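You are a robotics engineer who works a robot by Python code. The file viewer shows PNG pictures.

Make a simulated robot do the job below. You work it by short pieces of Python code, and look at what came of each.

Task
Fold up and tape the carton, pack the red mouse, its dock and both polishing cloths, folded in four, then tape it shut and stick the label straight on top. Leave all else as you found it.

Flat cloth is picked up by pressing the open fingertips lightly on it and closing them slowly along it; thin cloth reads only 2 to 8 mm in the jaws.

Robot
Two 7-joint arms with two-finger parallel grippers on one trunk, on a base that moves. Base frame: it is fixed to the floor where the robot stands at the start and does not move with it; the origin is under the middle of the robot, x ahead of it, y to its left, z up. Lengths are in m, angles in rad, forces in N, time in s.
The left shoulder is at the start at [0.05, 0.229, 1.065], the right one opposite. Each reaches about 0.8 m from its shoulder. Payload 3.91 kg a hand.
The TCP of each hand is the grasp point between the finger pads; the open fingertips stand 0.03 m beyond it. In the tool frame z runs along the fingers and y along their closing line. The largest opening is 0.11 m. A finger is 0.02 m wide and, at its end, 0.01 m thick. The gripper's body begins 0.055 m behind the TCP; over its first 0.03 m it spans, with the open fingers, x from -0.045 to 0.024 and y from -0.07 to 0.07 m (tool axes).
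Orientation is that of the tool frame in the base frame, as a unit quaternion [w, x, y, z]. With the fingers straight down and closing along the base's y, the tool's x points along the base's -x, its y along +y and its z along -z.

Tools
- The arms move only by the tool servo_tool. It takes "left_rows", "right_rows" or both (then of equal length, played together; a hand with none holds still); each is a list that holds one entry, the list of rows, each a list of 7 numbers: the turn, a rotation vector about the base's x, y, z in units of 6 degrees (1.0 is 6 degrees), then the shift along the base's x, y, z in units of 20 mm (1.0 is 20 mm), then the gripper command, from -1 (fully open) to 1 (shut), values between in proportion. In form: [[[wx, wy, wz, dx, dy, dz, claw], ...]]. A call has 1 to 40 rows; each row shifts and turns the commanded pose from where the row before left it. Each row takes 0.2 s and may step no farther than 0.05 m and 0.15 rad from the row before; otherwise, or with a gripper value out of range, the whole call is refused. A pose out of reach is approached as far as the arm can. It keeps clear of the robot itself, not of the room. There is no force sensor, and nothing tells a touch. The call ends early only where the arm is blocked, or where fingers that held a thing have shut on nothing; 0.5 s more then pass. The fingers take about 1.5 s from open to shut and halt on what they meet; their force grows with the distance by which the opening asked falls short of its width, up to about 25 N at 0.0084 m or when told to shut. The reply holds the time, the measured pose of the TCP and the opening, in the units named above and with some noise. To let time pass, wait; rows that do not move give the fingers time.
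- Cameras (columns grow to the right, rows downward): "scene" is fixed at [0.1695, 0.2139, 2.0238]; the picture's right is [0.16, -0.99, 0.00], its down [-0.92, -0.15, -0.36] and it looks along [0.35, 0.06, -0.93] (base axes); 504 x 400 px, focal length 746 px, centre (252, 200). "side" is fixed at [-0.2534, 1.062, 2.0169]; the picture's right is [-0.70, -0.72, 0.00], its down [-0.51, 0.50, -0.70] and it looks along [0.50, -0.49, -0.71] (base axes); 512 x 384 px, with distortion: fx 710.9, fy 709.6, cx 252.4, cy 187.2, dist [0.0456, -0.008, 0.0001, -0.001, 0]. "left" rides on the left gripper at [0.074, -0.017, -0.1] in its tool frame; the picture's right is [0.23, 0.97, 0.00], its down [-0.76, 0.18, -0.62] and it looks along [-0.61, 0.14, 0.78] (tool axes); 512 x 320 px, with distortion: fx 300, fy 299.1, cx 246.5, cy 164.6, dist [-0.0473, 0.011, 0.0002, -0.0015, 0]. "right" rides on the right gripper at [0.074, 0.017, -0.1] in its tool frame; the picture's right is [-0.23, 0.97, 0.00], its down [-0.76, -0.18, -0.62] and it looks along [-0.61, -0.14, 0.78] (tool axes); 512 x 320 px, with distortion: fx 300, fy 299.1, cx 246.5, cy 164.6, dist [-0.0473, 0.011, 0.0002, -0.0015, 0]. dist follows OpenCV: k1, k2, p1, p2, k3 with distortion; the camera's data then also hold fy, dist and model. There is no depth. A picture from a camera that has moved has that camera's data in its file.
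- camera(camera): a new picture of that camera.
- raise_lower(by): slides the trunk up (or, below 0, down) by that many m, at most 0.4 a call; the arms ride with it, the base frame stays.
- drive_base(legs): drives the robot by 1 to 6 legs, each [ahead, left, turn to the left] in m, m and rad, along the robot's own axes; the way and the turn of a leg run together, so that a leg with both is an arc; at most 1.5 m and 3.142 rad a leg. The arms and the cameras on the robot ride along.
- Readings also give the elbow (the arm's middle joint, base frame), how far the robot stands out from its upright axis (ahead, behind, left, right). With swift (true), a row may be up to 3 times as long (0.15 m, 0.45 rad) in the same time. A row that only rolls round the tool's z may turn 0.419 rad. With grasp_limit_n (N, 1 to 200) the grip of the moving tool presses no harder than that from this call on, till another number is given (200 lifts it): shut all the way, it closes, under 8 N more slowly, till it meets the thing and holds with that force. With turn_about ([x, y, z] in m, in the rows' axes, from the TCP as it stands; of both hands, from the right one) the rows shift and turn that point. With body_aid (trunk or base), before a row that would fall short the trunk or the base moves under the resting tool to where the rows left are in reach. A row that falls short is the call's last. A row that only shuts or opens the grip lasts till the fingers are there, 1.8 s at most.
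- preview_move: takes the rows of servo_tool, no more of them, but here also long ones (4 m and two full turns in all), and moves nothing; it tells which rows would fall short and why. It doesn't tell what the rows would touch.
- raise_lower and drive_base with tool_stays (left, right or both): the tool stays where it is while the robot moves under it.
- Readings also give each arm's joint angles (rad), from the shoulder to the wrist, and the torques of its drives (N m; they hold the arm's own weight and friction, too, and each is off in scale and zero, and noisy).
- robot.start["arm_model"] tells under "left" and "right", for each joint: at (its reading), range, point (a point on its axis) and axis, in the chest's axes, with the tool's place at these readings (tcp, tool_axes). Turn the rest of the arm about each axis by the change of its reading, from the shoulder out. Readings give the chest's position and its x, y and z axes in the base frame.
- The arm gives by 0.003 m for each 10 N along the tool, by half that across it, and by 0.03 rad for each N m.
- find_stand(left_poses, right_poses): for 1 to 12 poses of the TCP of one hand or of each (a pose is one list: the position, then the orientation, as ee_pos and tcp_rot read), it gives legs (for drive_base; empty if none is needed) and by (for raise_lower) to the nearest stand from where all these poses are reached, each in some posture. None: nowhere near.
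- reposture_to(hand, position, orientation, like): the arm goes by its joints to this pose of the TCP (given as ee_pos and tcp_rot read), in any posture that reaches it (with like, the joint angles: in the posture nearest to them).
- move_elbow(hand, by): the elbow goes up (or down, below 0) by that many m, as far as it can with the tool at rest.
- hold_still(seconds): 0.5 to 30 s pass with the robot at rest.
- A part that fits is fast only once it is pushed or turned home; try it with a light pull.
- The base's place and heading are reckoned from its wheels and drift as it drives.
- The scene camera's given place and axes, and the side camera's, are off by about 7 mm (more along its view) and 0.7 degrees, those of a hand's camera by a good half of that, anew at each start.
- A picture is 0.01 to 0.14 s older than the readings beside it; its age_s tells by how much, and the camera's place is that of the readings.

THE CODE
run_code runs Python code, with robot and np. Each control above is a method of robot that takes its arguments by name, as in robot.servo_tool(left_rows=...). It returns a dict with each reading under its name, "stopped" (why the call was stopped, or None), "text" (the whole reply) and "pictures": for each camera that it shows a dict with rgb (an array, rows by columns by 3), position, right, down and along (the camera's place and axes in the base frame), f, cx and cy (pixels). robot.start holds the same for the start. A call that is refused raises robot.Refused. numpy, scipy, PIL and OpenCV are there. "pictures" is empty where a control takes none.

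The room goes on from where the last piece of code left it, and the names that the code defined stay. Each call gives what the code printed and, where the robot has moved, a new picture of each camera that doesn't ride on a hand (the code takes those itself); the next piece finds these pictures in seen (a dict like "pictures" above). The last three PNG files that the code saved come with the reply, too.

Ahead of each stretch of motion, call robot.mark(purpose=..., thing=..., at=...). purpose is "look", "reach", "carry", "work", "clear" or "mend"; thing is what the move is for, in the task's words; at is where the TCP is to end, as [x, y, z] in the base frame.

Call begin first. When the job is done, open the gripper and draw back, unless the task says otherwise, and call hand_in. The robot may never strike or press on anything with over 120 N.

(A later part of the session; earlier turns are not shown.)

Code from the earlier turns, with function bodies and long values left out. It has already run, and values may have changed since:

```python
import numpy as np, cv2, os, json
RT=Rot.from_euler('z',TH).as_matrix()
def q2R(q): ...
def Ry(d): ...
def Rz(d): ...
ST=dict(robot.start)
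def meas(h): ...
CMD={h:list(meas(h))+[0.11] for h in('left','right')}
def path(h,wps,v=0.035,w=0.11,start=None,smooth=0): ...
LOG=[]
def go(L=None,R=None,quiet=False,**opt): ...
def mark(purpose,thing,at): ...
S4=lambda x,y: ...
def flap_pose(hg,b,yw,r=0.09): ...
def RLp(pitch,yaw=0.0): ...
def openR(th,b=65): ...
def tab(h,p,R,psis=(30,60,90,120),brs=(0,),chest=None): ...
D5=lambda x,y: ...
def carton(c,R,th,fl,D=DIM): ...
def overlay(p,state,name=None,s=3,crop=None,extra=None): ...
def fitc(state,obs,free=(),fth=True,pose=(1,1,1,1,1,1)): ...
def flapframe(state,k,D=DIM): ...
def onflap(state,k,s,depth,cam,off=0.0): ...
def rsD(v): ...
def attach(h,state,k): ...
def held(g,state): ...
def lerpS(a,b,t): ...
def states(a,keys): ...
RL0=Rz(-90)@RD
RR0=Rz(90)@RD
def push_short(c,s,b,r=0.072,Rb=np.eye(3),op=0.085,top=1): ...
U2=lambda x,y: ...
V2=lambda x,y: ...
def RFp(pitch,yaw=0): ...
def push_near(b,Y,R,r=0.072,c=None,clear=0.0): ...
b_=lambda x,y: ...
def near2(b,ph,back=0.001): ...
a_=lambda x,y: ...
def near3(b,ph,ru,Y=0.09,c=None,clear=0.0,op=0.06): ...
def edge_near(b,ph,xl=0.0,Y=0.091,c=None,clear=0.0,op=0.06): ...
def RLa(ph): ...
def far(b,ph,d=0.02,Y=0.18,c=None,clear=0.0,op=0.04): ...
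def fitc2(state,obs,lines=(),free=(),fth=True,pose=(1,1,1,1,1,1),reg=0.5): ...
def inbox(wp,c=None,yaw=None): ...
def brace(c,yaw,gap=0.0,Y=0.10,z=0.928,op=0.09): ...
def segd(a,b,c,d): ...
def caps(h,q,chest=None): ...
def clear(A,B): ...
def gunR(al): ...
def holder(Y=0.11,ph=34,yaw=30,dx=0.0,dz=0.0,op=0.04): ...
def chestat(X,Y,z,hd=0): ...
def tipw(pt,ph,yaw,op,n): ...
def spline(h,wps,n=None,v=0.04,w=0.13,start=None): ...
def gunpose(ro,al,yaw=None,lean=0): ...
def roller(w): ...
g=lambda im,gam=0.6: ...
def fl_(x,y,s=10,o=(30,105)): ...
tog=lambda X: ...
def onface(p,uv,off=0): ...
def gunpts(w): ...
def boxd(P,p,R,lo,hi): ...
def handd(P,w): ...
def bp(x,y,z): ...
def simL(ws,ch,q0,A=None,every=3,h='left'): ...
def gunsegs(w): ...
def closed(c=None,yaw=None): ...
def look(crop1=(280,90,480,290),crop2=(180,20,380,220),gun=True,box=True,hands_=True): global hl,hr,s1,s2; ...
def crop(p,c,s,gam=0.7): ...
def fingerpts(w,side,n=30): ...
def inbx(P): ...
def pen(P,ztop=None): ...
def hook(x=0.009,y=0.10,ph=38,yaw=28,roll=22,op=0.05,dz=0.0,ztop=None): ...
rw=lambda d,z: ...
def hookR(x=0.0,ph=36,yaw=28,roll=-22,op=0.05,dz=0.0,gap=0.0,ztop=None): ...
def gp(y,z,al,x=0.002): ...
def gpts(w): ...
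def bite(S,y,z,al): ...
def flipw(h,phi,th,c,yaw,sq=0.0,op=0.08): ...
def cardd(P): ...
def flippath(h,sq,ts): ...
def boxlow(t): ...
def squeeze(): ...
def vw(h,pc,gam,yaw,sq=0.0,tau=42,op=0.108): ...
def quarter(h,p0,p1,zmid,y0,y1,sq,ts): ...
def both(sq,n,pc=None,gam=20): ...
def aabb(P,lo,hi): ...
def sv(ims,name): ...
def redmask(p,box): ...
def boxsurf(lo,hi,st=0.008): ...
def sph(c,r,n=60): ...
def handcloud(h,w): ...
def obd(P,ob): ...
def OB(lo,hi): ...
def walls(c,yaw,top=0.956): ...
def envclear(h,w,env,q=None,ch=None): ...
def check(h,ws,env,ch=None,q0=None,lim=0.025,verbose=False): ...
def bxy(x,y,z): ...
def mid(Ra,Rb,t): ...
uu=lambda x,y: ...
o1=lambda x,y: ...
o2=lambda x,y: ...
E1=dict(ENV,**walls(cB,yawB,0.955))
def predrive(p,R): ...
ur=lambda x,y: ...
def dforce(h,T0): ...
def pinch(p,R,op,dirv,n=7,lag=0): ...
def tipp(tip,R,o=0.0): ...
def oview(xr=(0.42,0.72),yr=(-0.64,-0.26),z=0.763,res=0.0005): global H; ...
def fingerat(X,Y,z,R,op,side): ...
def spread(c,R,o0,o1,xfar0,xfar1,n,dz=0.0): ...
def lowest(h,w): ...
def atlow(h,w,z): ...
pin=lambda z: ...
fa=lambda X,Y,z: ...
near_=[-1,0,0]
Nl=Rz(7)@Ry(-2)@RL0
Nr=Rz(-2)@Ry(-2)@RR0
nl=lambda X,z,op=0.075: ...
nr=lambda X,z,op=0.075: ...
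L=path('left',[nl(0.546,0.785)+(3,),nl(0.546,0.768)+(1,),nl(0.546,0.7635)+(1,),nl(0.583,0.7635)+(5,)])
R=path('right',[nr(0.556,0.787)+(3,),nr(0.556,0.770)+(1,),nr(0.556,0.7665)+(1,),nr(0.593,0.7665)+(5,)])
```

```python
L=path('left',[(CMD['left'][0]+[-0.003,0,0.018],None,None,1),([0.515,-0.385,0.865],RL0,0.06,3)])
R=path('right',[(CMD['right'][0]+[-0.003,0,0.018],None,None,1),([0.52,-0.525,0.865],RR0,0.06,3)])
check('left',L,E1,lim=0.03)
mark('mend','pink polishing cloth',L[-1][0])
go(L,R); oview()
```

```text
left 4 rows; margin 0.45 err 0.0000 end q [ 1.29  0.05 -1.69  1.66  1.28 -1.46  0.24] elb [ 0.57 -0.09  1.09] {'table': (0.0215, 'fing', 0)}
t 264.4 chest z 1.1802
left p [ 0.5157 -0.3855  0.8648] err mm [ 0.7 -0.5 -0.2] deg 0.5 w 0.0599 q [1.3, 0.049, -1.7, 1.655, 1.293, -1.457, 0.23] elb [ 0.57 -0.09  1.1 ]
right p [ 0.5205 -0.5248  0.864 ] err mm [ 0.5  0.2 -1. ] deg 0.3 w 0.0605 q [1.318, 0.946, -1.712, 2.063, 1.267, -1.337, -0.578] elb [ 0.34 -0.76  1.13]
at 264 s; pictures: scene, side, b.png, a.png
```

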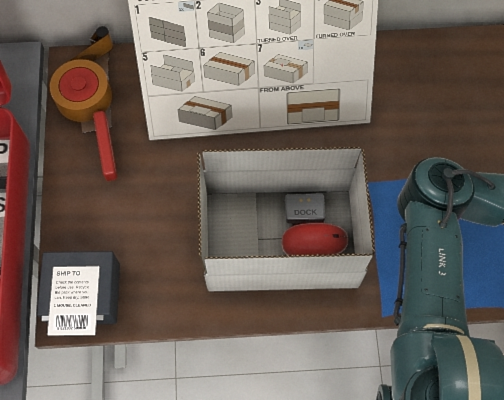

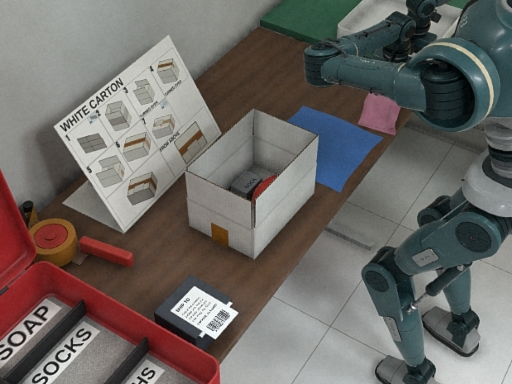

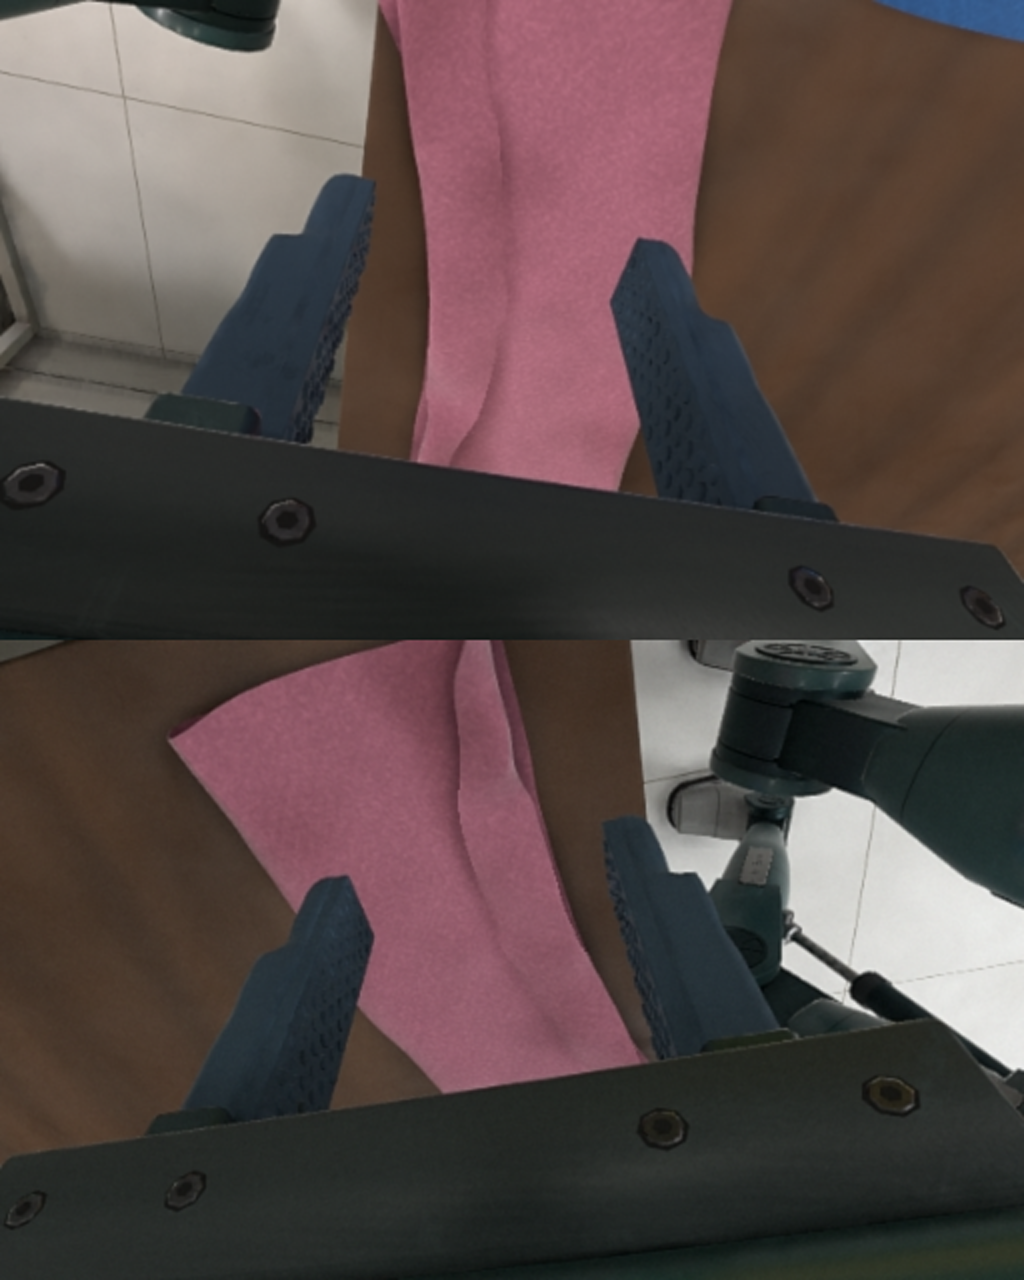

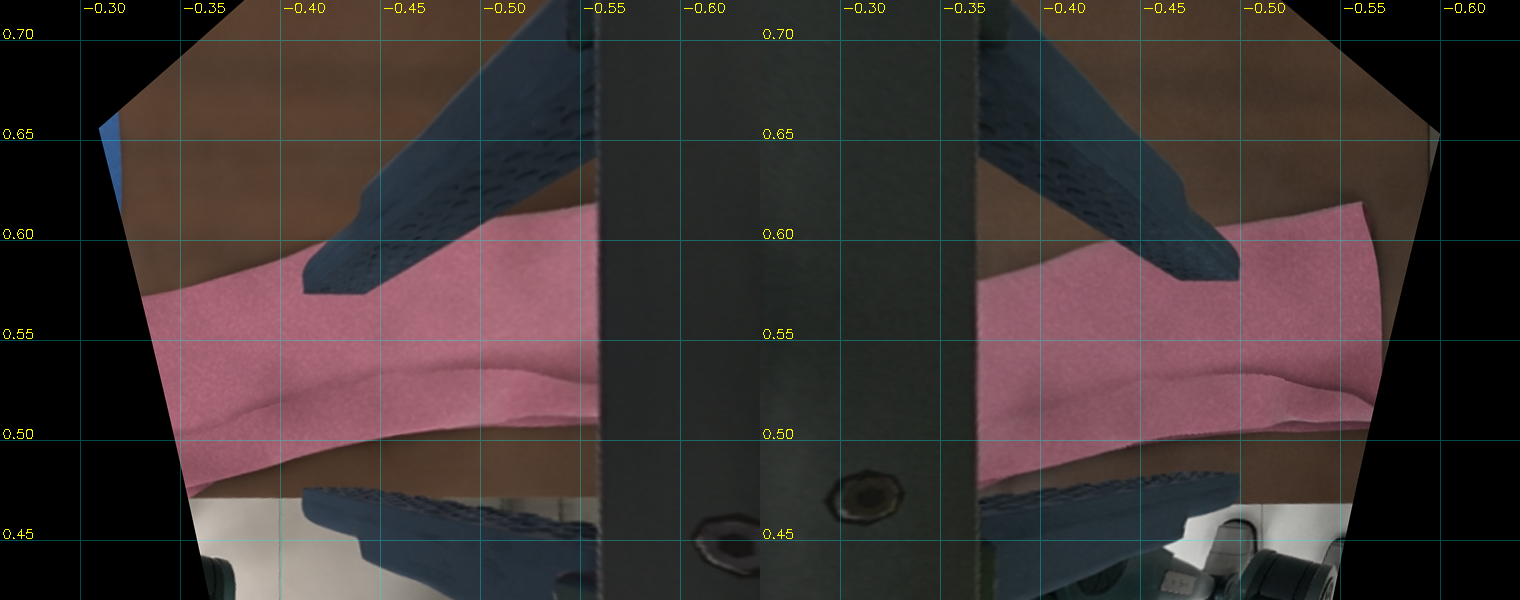

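```python
Gl=Rz(13)@RL0; Gr=Rz(5)@RR0
cL=np.array([0.505,-0.398,0.7920]); cR_=np.array([0.519,-0.530,0.7965])
L=path('left',[(cL+[0,0,0.025],Gl,0.046,2),(cL+[0,0,0.005],None,None,1),(cL,None,None,1),(cL,None,0.0,6),(cL,None,0.0,1)])
R=path('right',[(cR_+[0,0,0.025],Gr,0.038,2),(cR_+[0,0,0.005],None,None,1),(cR_,None,None,1),(cR_,None,0.0,6),(cR_,None,0.0,1)])
QL=check('left',L,E1,lim=0.03); QR=check('right',R,E1); print(min(clear(caps('left',a),caps('right',b)) for a,b in zip(QL,QR)))
mark('mend','pink polishing cloth',cL)
go(L,R); oview(); 
import shutil; shutil.copy('b.png','c.png')
L=path('left',[(cL+[0.003,0,0.012],None,None,1),(cL+[0.02,0.003,0.04],None,None,2)]); R=path('right',[(cR_+[0.003,0,0.012],None,None,1),(cR_+[0.02,0.003,0.04],None,None,2)])
go(L,R); oview()
```

```text
left 11 rows; margin 0.39 err 0.0000 end q [ 1.16 -0.01 -1.78  1.51  1.16 -1.36  0.44] elb [ 0.55 -0.11  1.05] {'table': (0.002, 'fing', 3)}
right 11 rows; margin 0.48 err 0.0000 end q [ 1.2   0.9  -1.78  1.94  1.15 -1.2  -0.68] elb [ 0.35 -0.75  1.1 ] {'table': (0.0065, 'fing', 10)}
(np.float64(0.033), 'motor', 'motor')
t 277.5 chest z 1.1808
left p [ 0.5053 -0.3983  0.7918] err mm [ 0.3 -0.3 -0.2] deg 0.1 w 0.0072 q [1.152, -0.014, -1.775, 1.504, 1.161, -1.365, 0.429] elb [ 0.55 -0.11  1.05]
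right p [ 0.5197 -0.5294  0.7954] err mm [ 0.7  0.6 -1.1] deg 0.0 w 0.0022 q [1.211, 0.894, -1.794, 1.936, 1.155, -1.196, -0.679] elb [ 0.35 -0.75  1.1 ]
t 278.6 chest z 1.1798
left p [ 0.5258 -0.3955  0.8313] err mm [ 0.8 -0.5 -0.7] deg 0.3 w 0.0022 q [1.234, 0.016, -1.721, 1.538, 1.241, -1.415, 0.4] elb [ 0.56 -0.1   1.07]
right p [ 0.5395 -0.5268  0.8358] err mm [ 0.5  0.2 -0.7] deg 0.0 w 0.0022 q [1.286, 0.888, -1.74, 1.943, 1.251, -1.281, -0.709] elb [ 0.36 -0.75  1.12]
at 279 s; pictures: scene, side, c.png, b.png, a.png
```

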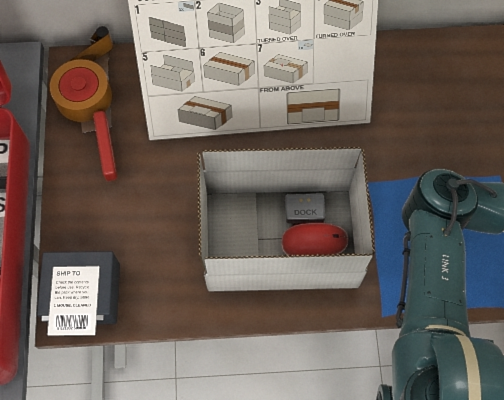

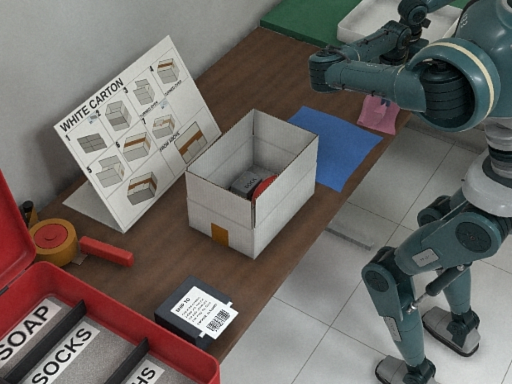

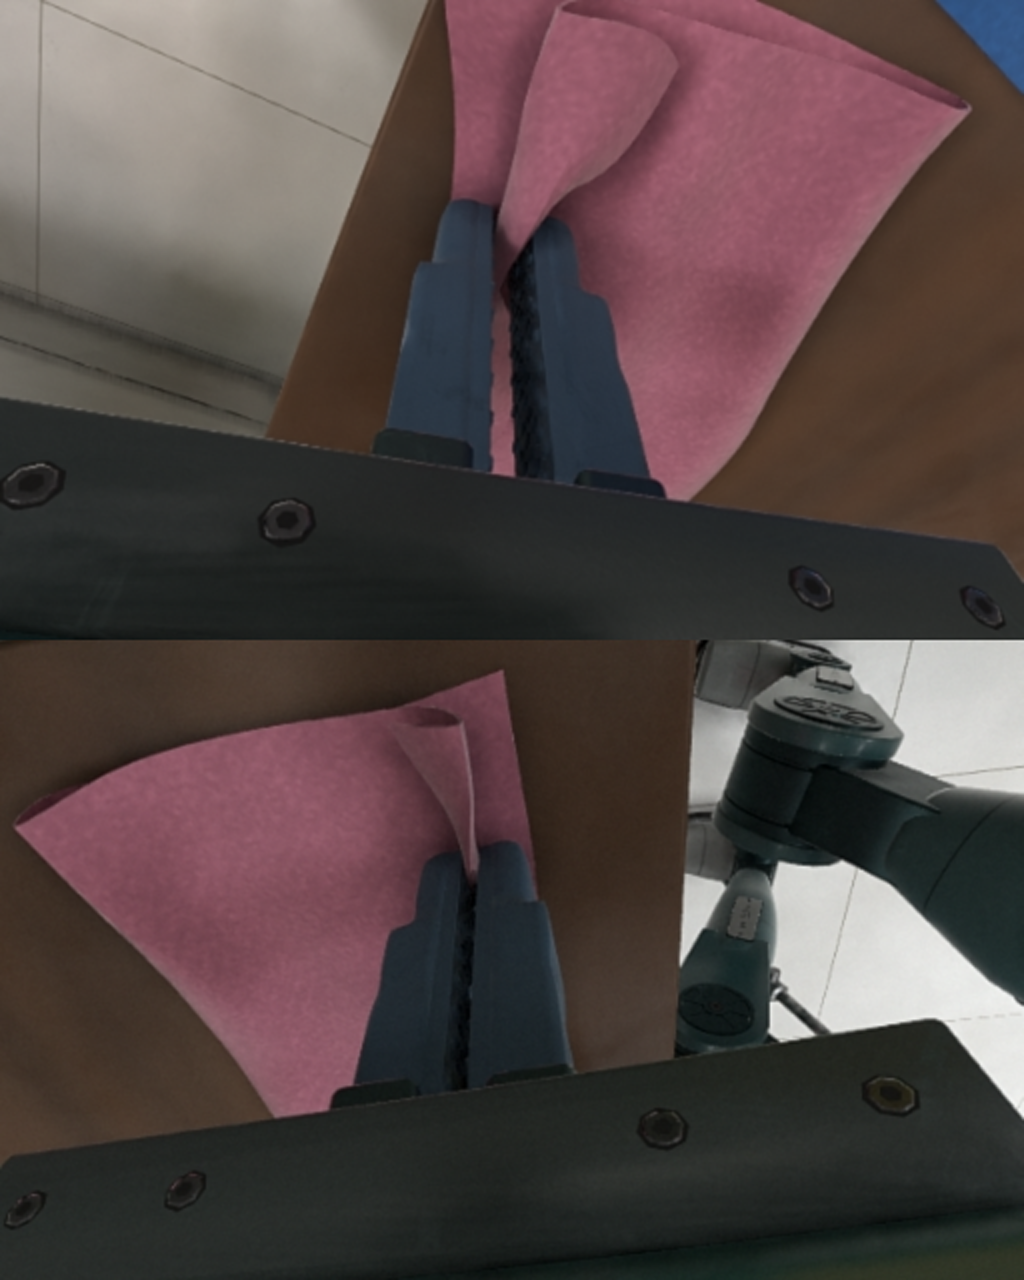

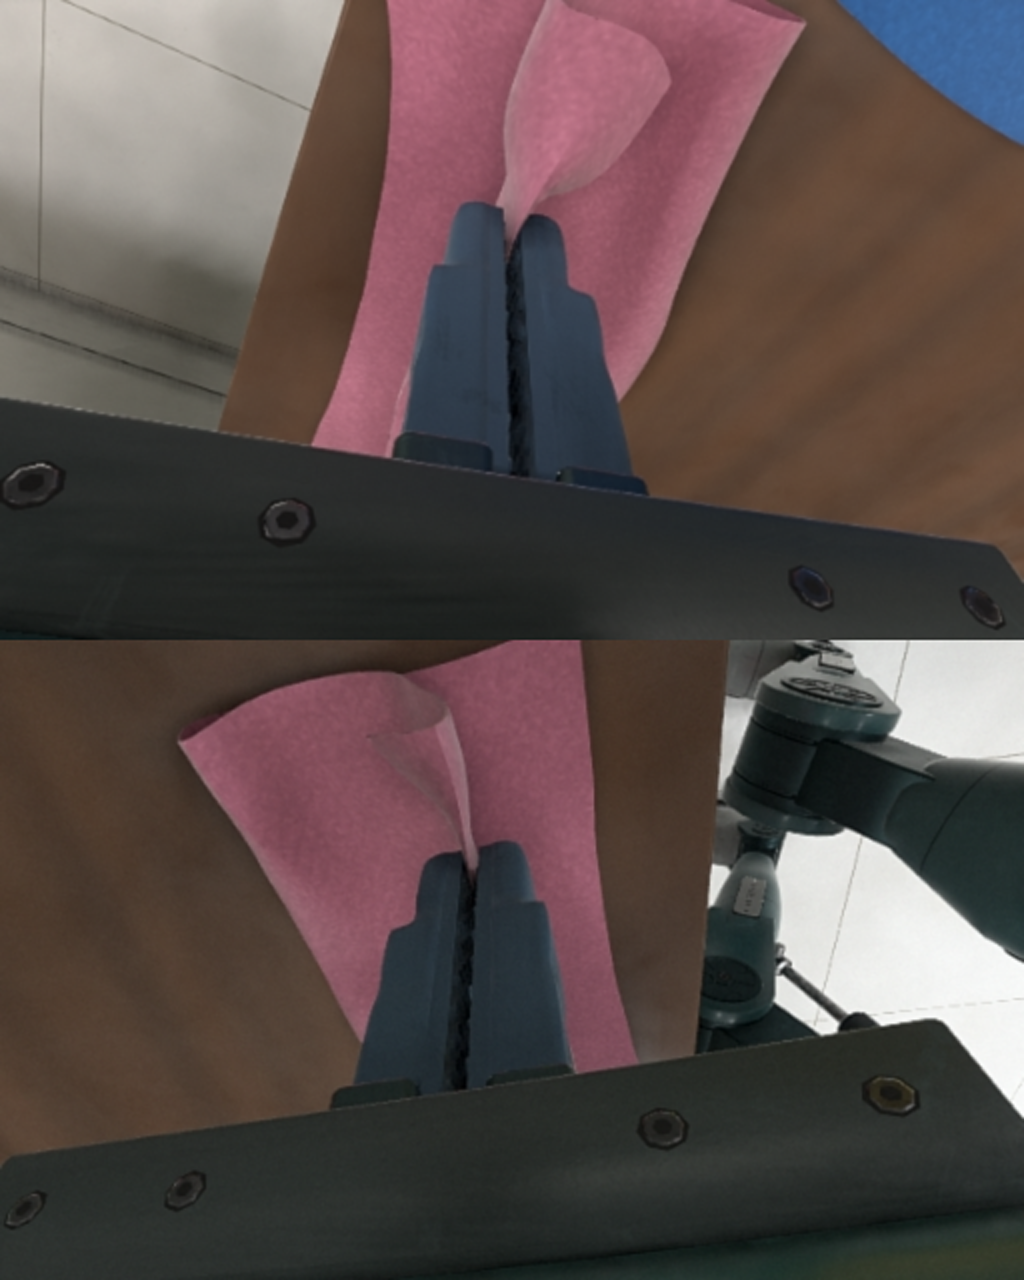

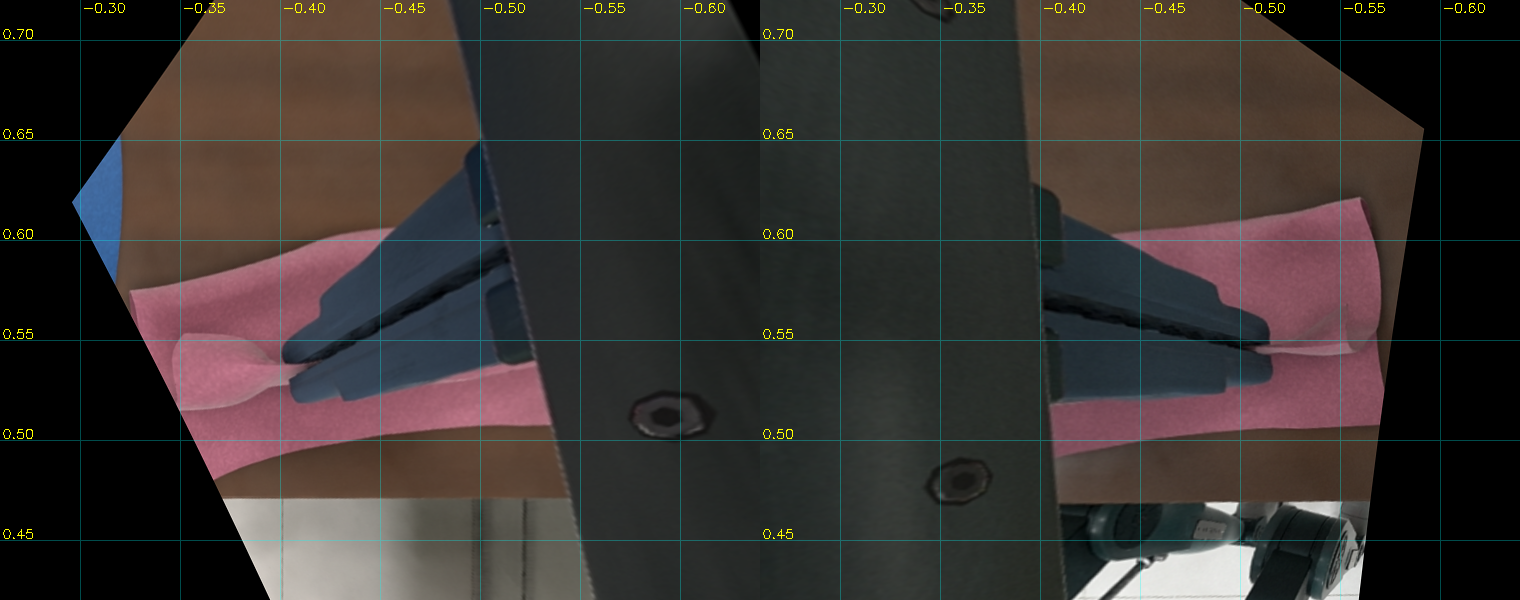

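```python
pr_=[(0.555,0.065,0),(0.585,0.088,0),(0.62,0.092,2),(0.652,0.074,4),(0.682,0.05,6),(0.71,0.03,8),(0.738,0.024,10),(0.735,0.012,10)]
L=[];R=[]
for i,(x,h,a) in enumerate(pr_):
    f=(i+1)/len(pr_)
    L.append(tipp([x,-0.395+0.008*f,0.761+h],Ry(-a)@Rz(13*(1-f))@RL0)); R.append(tipp([x+0.014*(1-f),-0.527+0.007*f,0.764+h],Ry(-a)@Rz(5*(1-f))@RR0))
L+=[(L[-1][0]+[0,0,0.004],L[-1][1],0.02),(L[-1][0]+[0,0,0.012],L[-1][1],0.04),(L[-1][0]+[0,0,0.035],L[-1][1],0.05)]
R+=[(R[-1][0]+[0,0,0.004],R[-1][1],0.02),(R[-1][0]+[0,0,0.012],R[-1][1],0.04),(R[-1][0]+[0,0,0.035],R[-1][1],0.05)]
L+=path('left',[([0.635,-0.345,0.915],RL0,0.05,4)],start=L[-1]); R+=path('right',[([0.635,-0.535,0.915],RR0,0.05,4)],start=R[-1])
QL=check('left',L,E1,lim=0.03); QR=check('right',R,E1); print(min(clear(caps('left',a),caps('right',b)) for a,b in zip(QL,QR)))
mark('mend','pink polishing cloth',L[7][0])
go(L,R); oview(xr=(0.44,0.80))
```

```text
left 15 rows; margin 0.29 err 0.0002 end q [ 1.41  0.19 -1.6   1.47  1.42 -1.5  -0.12] elb [ 0.58 -0.05  1.13] {'table': (0.0113, 'fing', 7)}
right 15 rows; margin 0.57 err 0.0002 end q [ 1.44  0.74 -1.62  1.63  1.46 -1.44 -0.83] elb [ 0.4  -0.72  1.15] {'table': (0.0143, 'fing', 7)}
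(np.float64(0.033), 'motor', 'motor')
t 282.1 chest z 1.1808
left p [ 0.6347 -0.3452  0.915 ] err mm [-0.3 -0.2  0. ] deg 0.3 w 0.0504 q [1.407, 0.188, -1.595, 1.466, 1.414, -1.501, -0.115] elb [ 0.58 -0.05  1.13]
right p [ 0.6347 -0.5351  0.9142] err mm [-0.3 -0.1 -0.8] deg 0.1 w 0.0499 q [1.436, 0.737, -1.623, 1.634, 1.461, -1.435, -0.833] elb [ 0.4  -0.72  1.15]
at 282 s; pictures: scene, side, b.png, a.png
```

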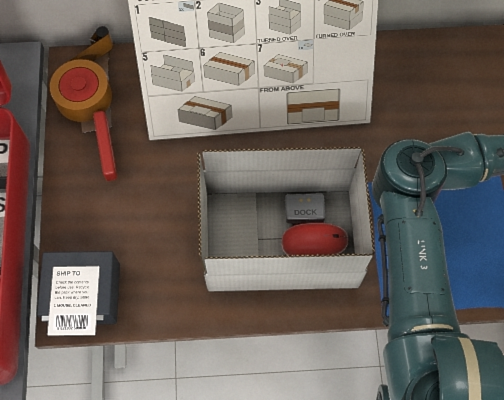

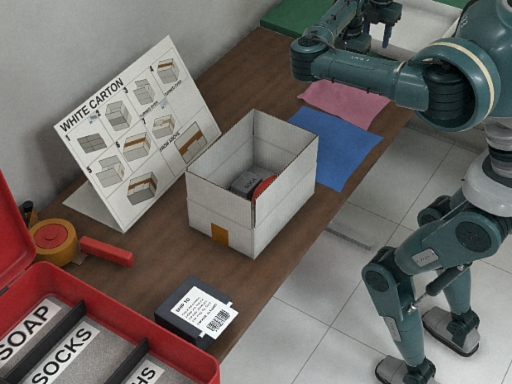

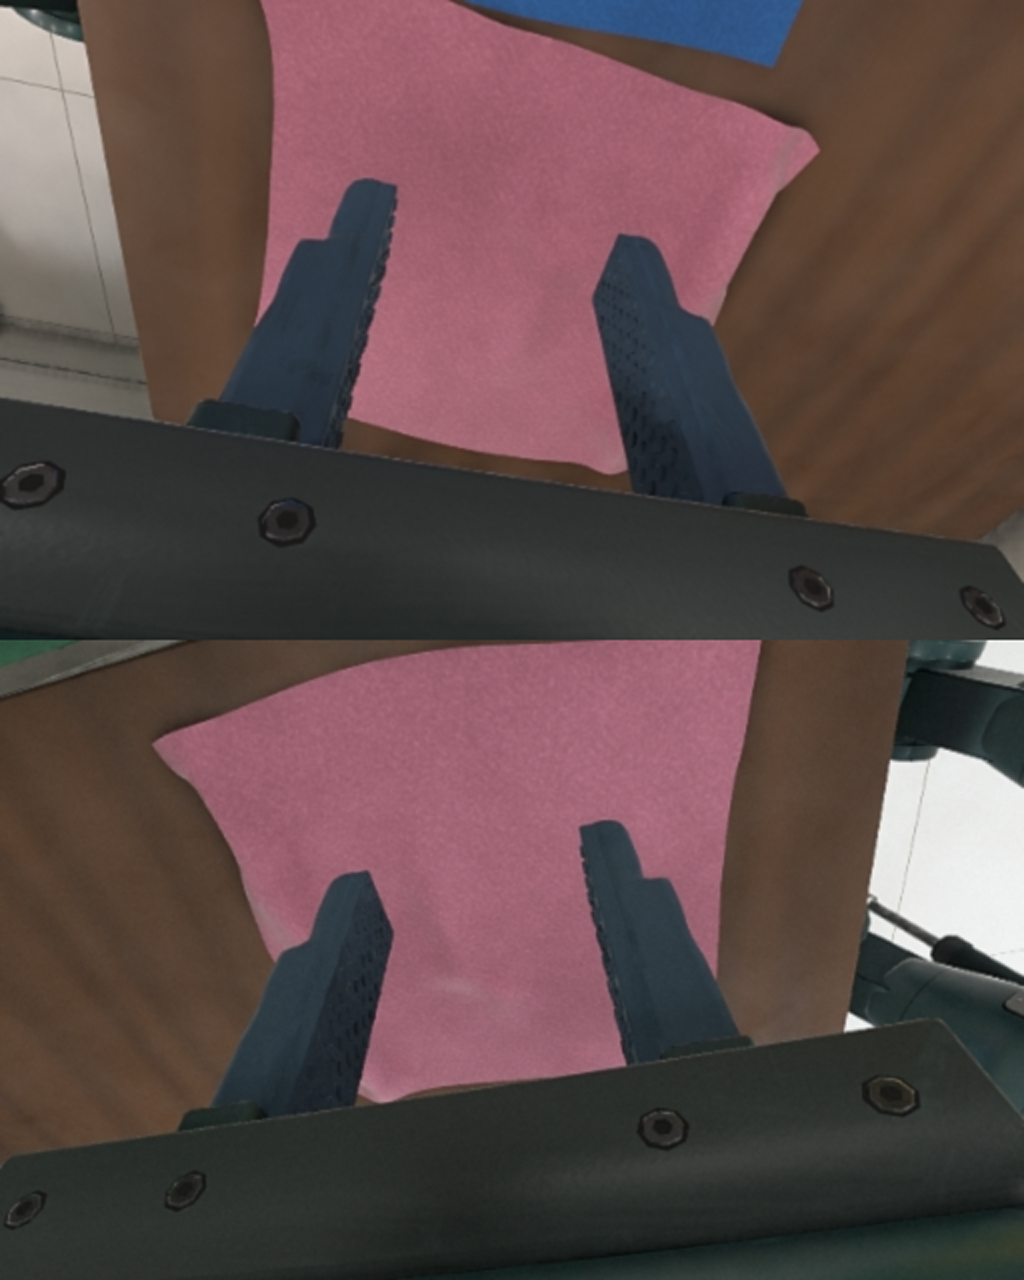

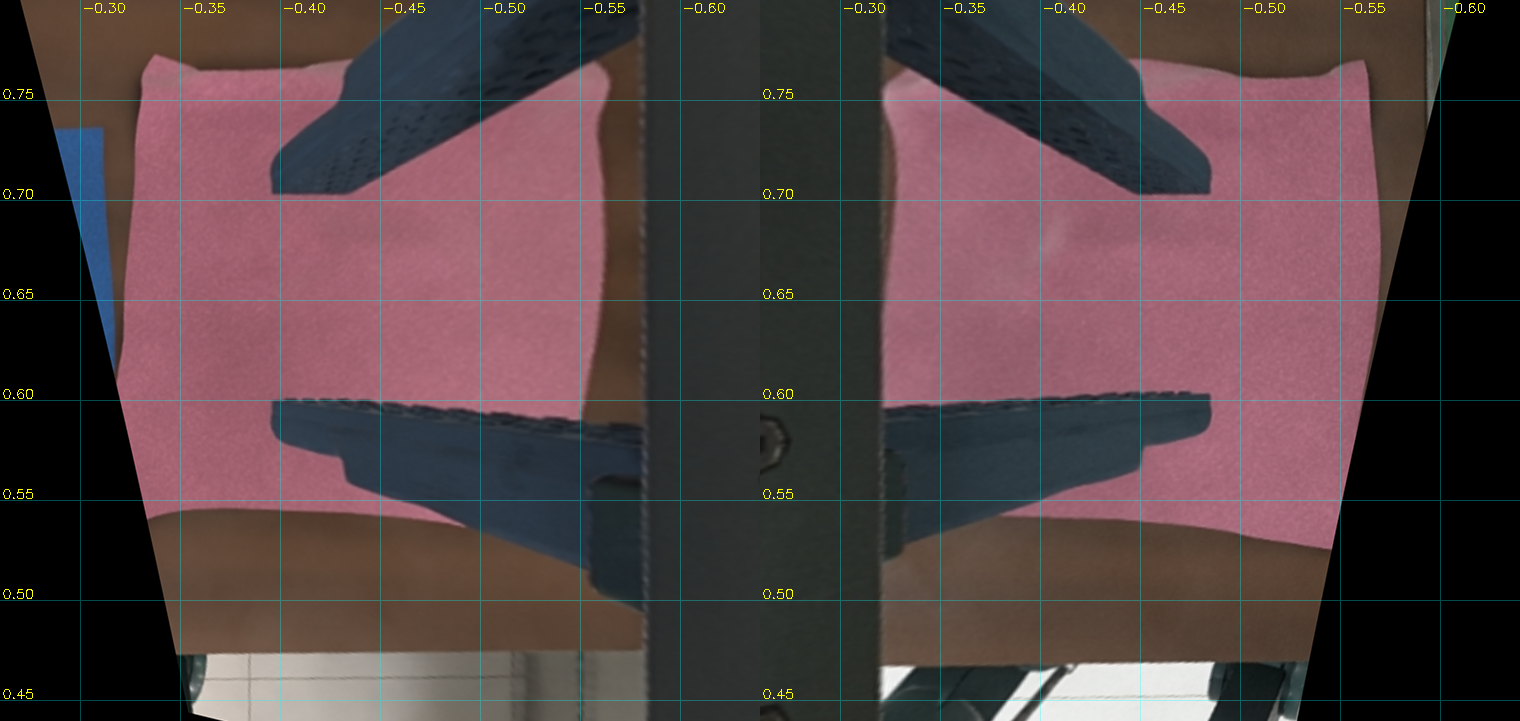

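```python
Gl=Rz(-5.5)@RL0; Gr=Rz(-5.5)@RR0; OP=0.042
cL=np.array([0.6685,-0.362,0.7888]); cR_=np.array([0.6530,-0.525,0.7908])
def closing(c,R,op,n=7):
    # a tiny alternating shift keeps the rows at 0.2 s each
    return [(c+[0,0,0.0001*(i%2)],R,op*(1-i/n)) for i in range(1,n+1)]+[(c+[0,0,0.0002],R,0.0),(c+[0,0,0.0],R,0.0)]
L=path('left',[(cL+[0,0,0.03],Gl,OP,3),(cL+[0,0,0.008],None,None,1),(cL+[0,0,0.003],None,None,1),(cL,None,None,1)])
R=path('right',[(cR_+[0,0,0.03],Gr,OP,3),(cR_+[0,0,0.008],None,None,1),(cR_+[0,0,0.003],None,None,1),(cR_,None,None,1)])
QL=check('left',L,E1,lim=0.03); QR=check('right',R,E1); print(min(clear(caps('left',a),caps('right',b)) for a,b in zip(QL,QR)))
mark('reach','pink polishing cloth',cL)
go(L,R)
ez=[meas(h)[0][2]-CMD[h][0][2] for h in('left','right')]; print(ez)
if min(ez)>0.0008:
    mark('work','pink polishing cloth',cL)
    go(closing(cL,Gl,OP),closing(cR_,Gr,OP))
oview(xr=(0.44,0.80))
```

```text
left 6 rows; margin 0.43 err 0.0000 end q [ 1.21  0.03 -1.69  1.04  1.32 -1.28 -0.43] elb [ 0.56 -0.1   1.07] {'table': (-0.0012, 'fing', 5)}
right 6 rows; margin 0.63 err 0.0000 end q [ 1.23  0.58 -1.69  1.36  1.35 -1.22 -0.8 ] elb [ 0.42 -0.68  1.09] {'table': (0.0008, 'fing', 5)}
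(np.float64(0.064), 'motor', 'motor')
t 283.5 chest z 1.181
left p [ 0.6691 -0.3633  0.791 ] err mm [ 0.6 -1.3  2.2] deg 0.4 w 0.0412 q [1.22, 0.016, -1.705, 1.025, 1.332, -1.283, -0.431] elb [ 0.56 -0.1   1.07]
right p [ 0.6542 -0.525   0.793 ] err mm [1.2 0.  2.2] deg 0.1 w 0.0418 q [1.243, 0.578, -1.703, 1.354, 1.354, -1.213, -0.808] elb [ 0.42 -0.68  1.09]
[np.float64(0.0022000000000000908), np.float64(0.0022000000000000908)]
t 291.5 chest z 1.1808
left p [ 0.6694 -0.3637  0.7908] err mm [ 0.9 -1.7  2. ] deg 0.5 w 0.0 q [1.22, 0.016, -1.705, 1.026, 1.328, -1.285, -0.433] elb [ 0.56 -0.1   1.07]
right p [ 0.6548 -0.5243  0.7928] err mm [1.8 0.7 2. ] deg 0.3 w 0.002 q [1.241, 0.579, -1.698, 1.356, 1.358, -1.211, -0.81] elb [ 0.42 -0.68  1.09]
at 292 s; pictures: scene, side, b.png, a.png
```

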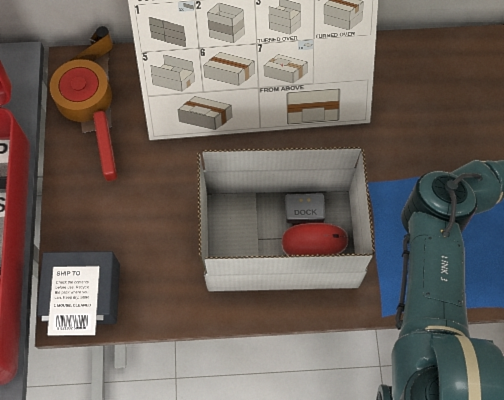

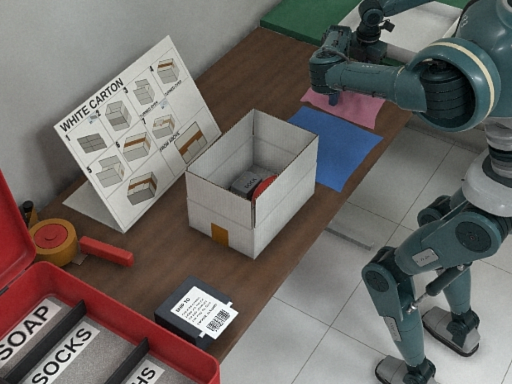

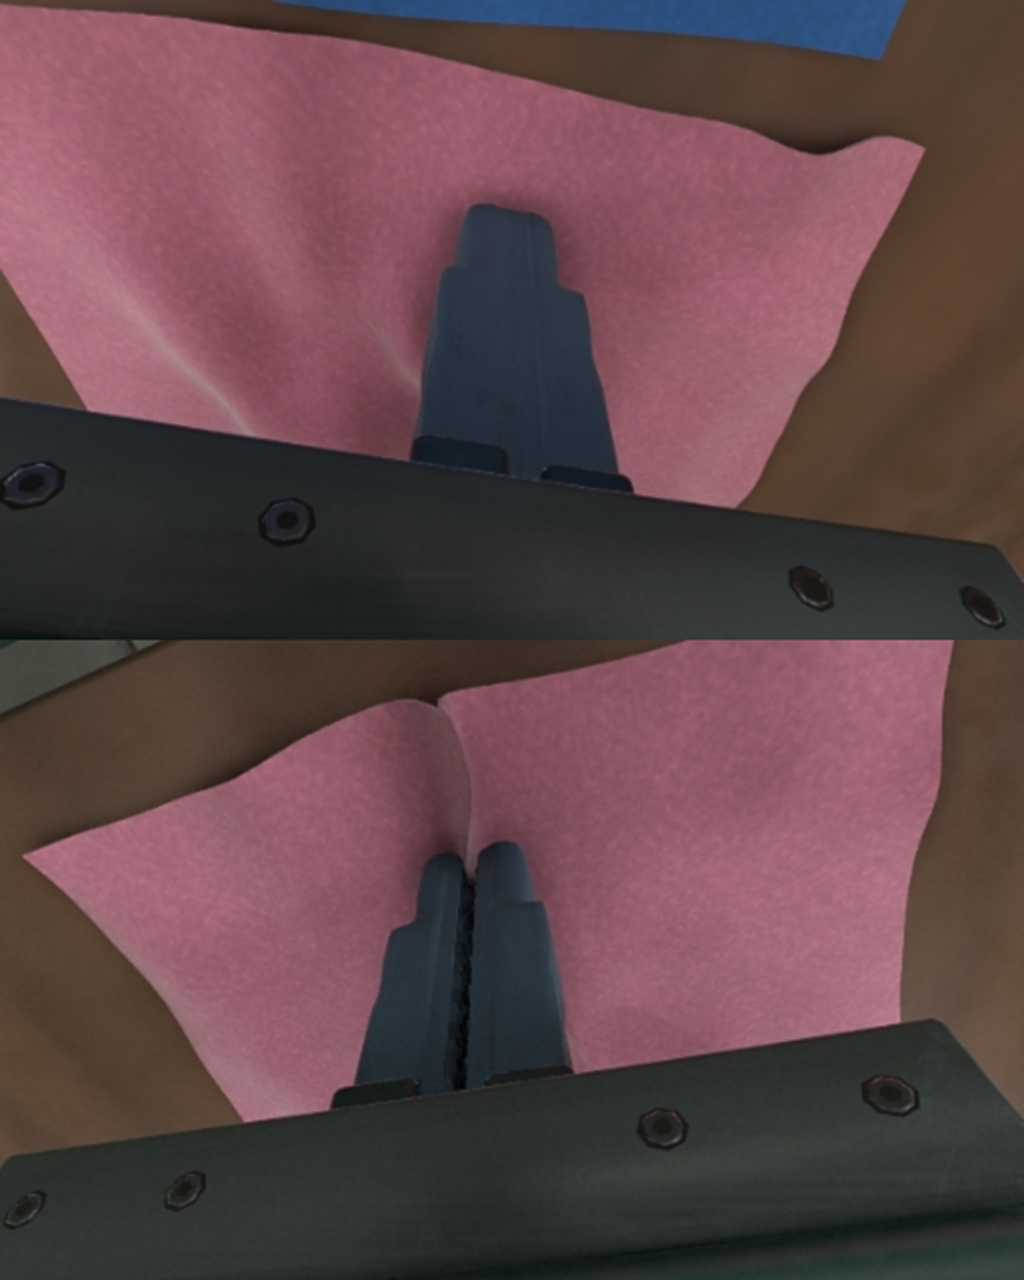

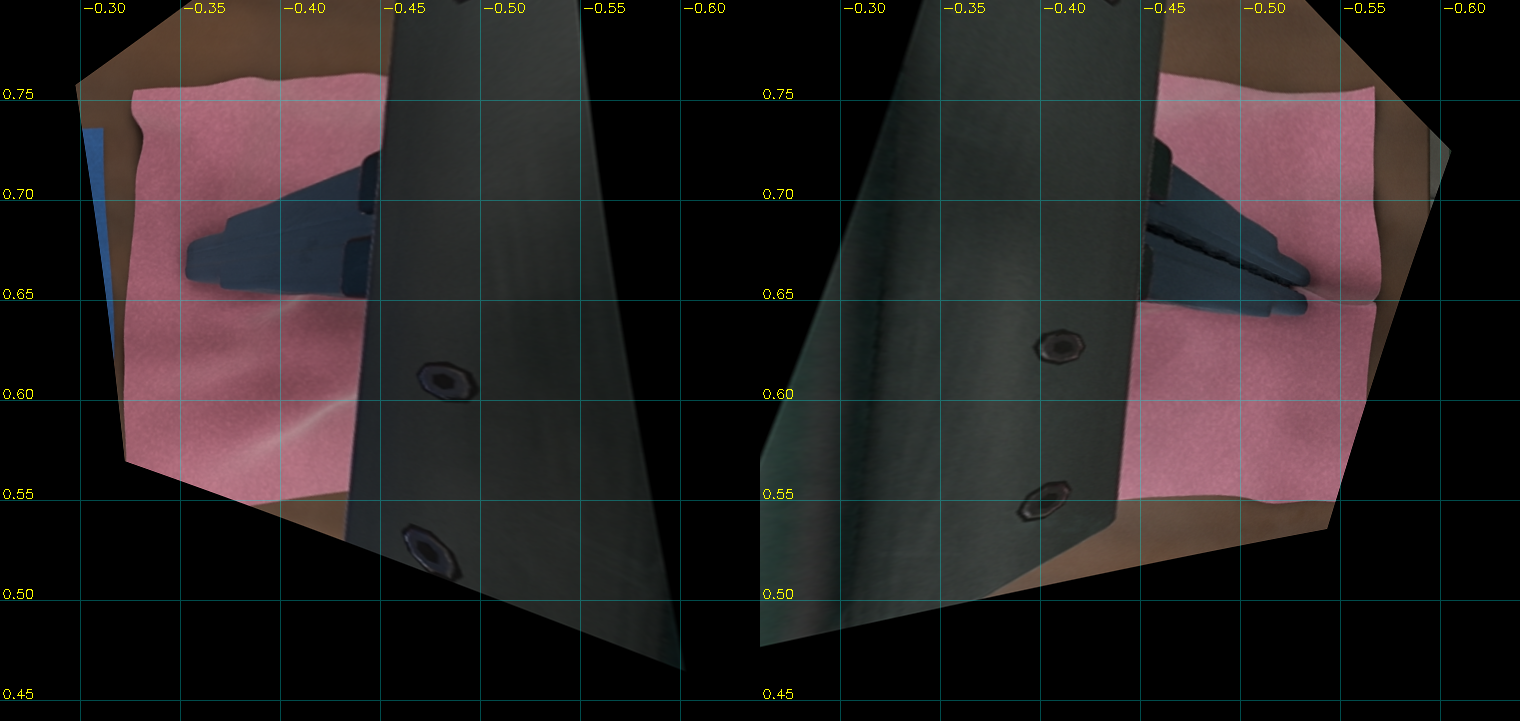

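```python
for h in('left','right'):
    p,Rm=meas(h); print(h,'y axis',np.round(Rm[:,1],4),'x axis',np.round(Rm[:,0],4))
for r in LOG[-14:]:
    print(r['time'],[ (np.round((RT.T@q2R(r[h+'_tcp_rot']))[2,1],4),r[h+'_grip_width'],round(float(r[h+'_ee_pos'][2]),4)) for h in('left','right')])
print(LOG[-1]['text'][:600])
```

```text
left y axis [ 0.9949 -0.1004  0.0018] x axis [0.1004 0.9949 0.007 ]
right y axis [-0.9955  0.0948 -0.0017] x axis [-0.0948 -0.9955 -0.0042]
251.5 [(np.float64(-0.0051), 0.0164, 0.7947), (np.float64(-0.0028), 0.0158, 0.795)]
252.0 [(np.float64(-0.0051), 0.0164, 0.7919), (np.float64(-0.0028), 0.0158, 0.7937)]
254.4 [(np.float64(0.0036), 0.1085, 0.7909), (np.float64(-0.0016), 0.0844, 0.7935)]
256.5 [(np.float64(-0.0519), 0.0697, 0.7984), (np.float64(-0.0016), 0.0, 0.7976)]
257.2 [(np.float64(-0.045), 0.0695, 0.7933), (np.float64(-0.0049), 0.0, 0.7949)]
259.2 [(np.float64(-0.0439), 0.07, 0.7933), (np.float64(-0.0049), 0.0, 0.7949)]
260.6 [(np.float64(-0.0038), 0.0596, 0.8749), (np.float64(-0.0019), 0.0502, 0.8891)]
263.0 [(np.float64(0.0298), 0.0747, 0.7946), (np.float64(-0.0356), 0.0752, 0.7976)]
264.4 [(np.float64(-0.0038), 0.0599, 0.8648), (np.float64(-0.0056), 0.0605, 0.864)]
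277.5 [(np.float64(-0.0011), 0.0072, 0.7918), (np.float64(0.0), 0.0022, 0.7954)]
278.6 [(np.float64(-0.0038), 0.0022, 0.8313), (np.float64(0.0), 0.0022, 0.8358)]
282.1 [(np.float64(0.0019), 0.0504, 0.915), (np.float64(0.0), 0.0499, 0.9142)]
283.5 [(np.float64(-0.001), 0.0412, 0.791), (np.float64(-0.0013), 0.0418, 0.793)]
291.5 [(np.float64(0.0018), 0.0, 0.7908), (np.float64(-0.0017), 0.002, 0.7928)]
time: 291.5
left_ee_pos: [0.7313, -0.2134, 0.7908]
left_tcp_rot: [-0.002, 0.666, 0.746, 0.003]
left_grip_width: 0.0
left_joint angles: [1.22, 0.016, -1.705, 1.026, 1.328, -1.285, -0.433]
left_joint torques: [13.05, -3.47, 4.82, 1.49, 0.3, -0.18, 0.0]
left_elbow: [0.5658, 0.0191, 1.0721]
right_ee_pos: [0.7511, -0.3734, 0.7928]
right_tcp_rot: [-0.002, 0.748, -0.664, -0.001]
right_grip_width: 0.002
right_joint angles: [1.241, 0.579, -1.698, 1.356, 1.358, -1.211, -0.81]
right_joint torques: [10.24, 0.62, 4.88, 1.11, -0.16, 0.16, 0.02]
right_elbow: [0.5577, -0.5782, 1.0909]
left joints allow a turn
at 292 s; pictures: none, as the robot has not moved
```

```python
Gl2=Ry(-0.5)@Gl; OP=0.048
cL=np.array([0.668,-0.362,0.7872])
L=[(cL+[0,0,0.012],Gl2,0.0),(cL+[0,0,0.014],Gl2,0.03),(cL+[0,0,0.012],Gl2,OP),(cL+[0,0,0.009],Gl2,OP),(cL+[0,0,0.006],Gl2,OP)]
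mark('mend','pink polishing cloth',cL)
go(L,None); t0=meas('left')[1][2,1]; T0={'left':np.array(ST['left_joint torques'])}
go([(cL,Gl2,OP)],None); print('tilt',t0,meas('left')[1][2,1],dforce('left',T0['left']))
```

```text
t 292.8 chest z 1.1808
left p [ 0.6681 -0.3627  0.7928] err mm [ 0.1 -0.7 -0.4] deg 0.6 w 0.0481 q [1.222, 0.024, -1.7, 1.044, 1.321, -1.288, -0.424] elb [ 0.56 -0.1   1.07]
t 293.3 chest z 1.181
left p [ 0.6682 -0.3628  0.7907] err mm [ 0.2 -0.8  3.5] deg 0.5 w 0.0479 q [1.216, 0.021, -1.702, 1.038, 1.314, -1.283, -0.422] elb [ 0.56 -0.1   1.07]
tilt 0.001811845993090588 0.008951033288404854 (array([ 0.9, -1.2, -9.1]), array([-3.5 ,  0.4 , -2.  , -0.57, -0.06,  0.33,  0.03]))
at 293 s; pictures: scene, side
```

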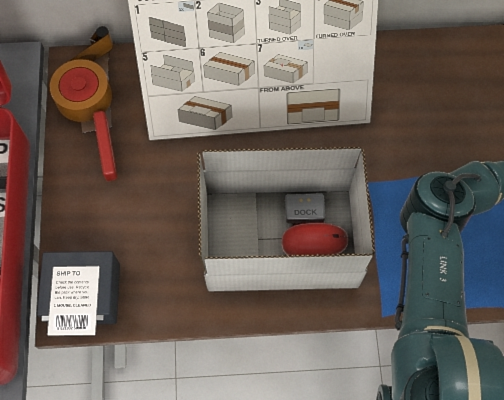

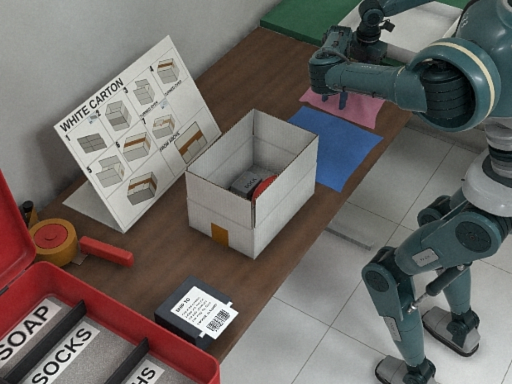

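```python
def closing(c,R,op,n=7,drift=(0,0.0006,0)):
    return [(c+np.array(drift)*i,R,op*max(0,1-i/n)) for i in range(1,n+3)]
mark('work','pink polishing cloth',cL)
go(closing(cL,Gl2,OP),None)
oview(xr=(0.44,0.80))
```

```text
t 301.5 chest z 1.1808
left p [ 0.6689 -0.3592  0.7907] err mm [ 0.9 -2.6  3.5] deg 0.2 w 0.0023 q [1.215, 0.038, -1.696, 1.056, 1.312, -1.281, -0.421] elb [ 0.56 -0.09  1.07]
at 302 s; pictures: scene, side, b.png, a.png
```

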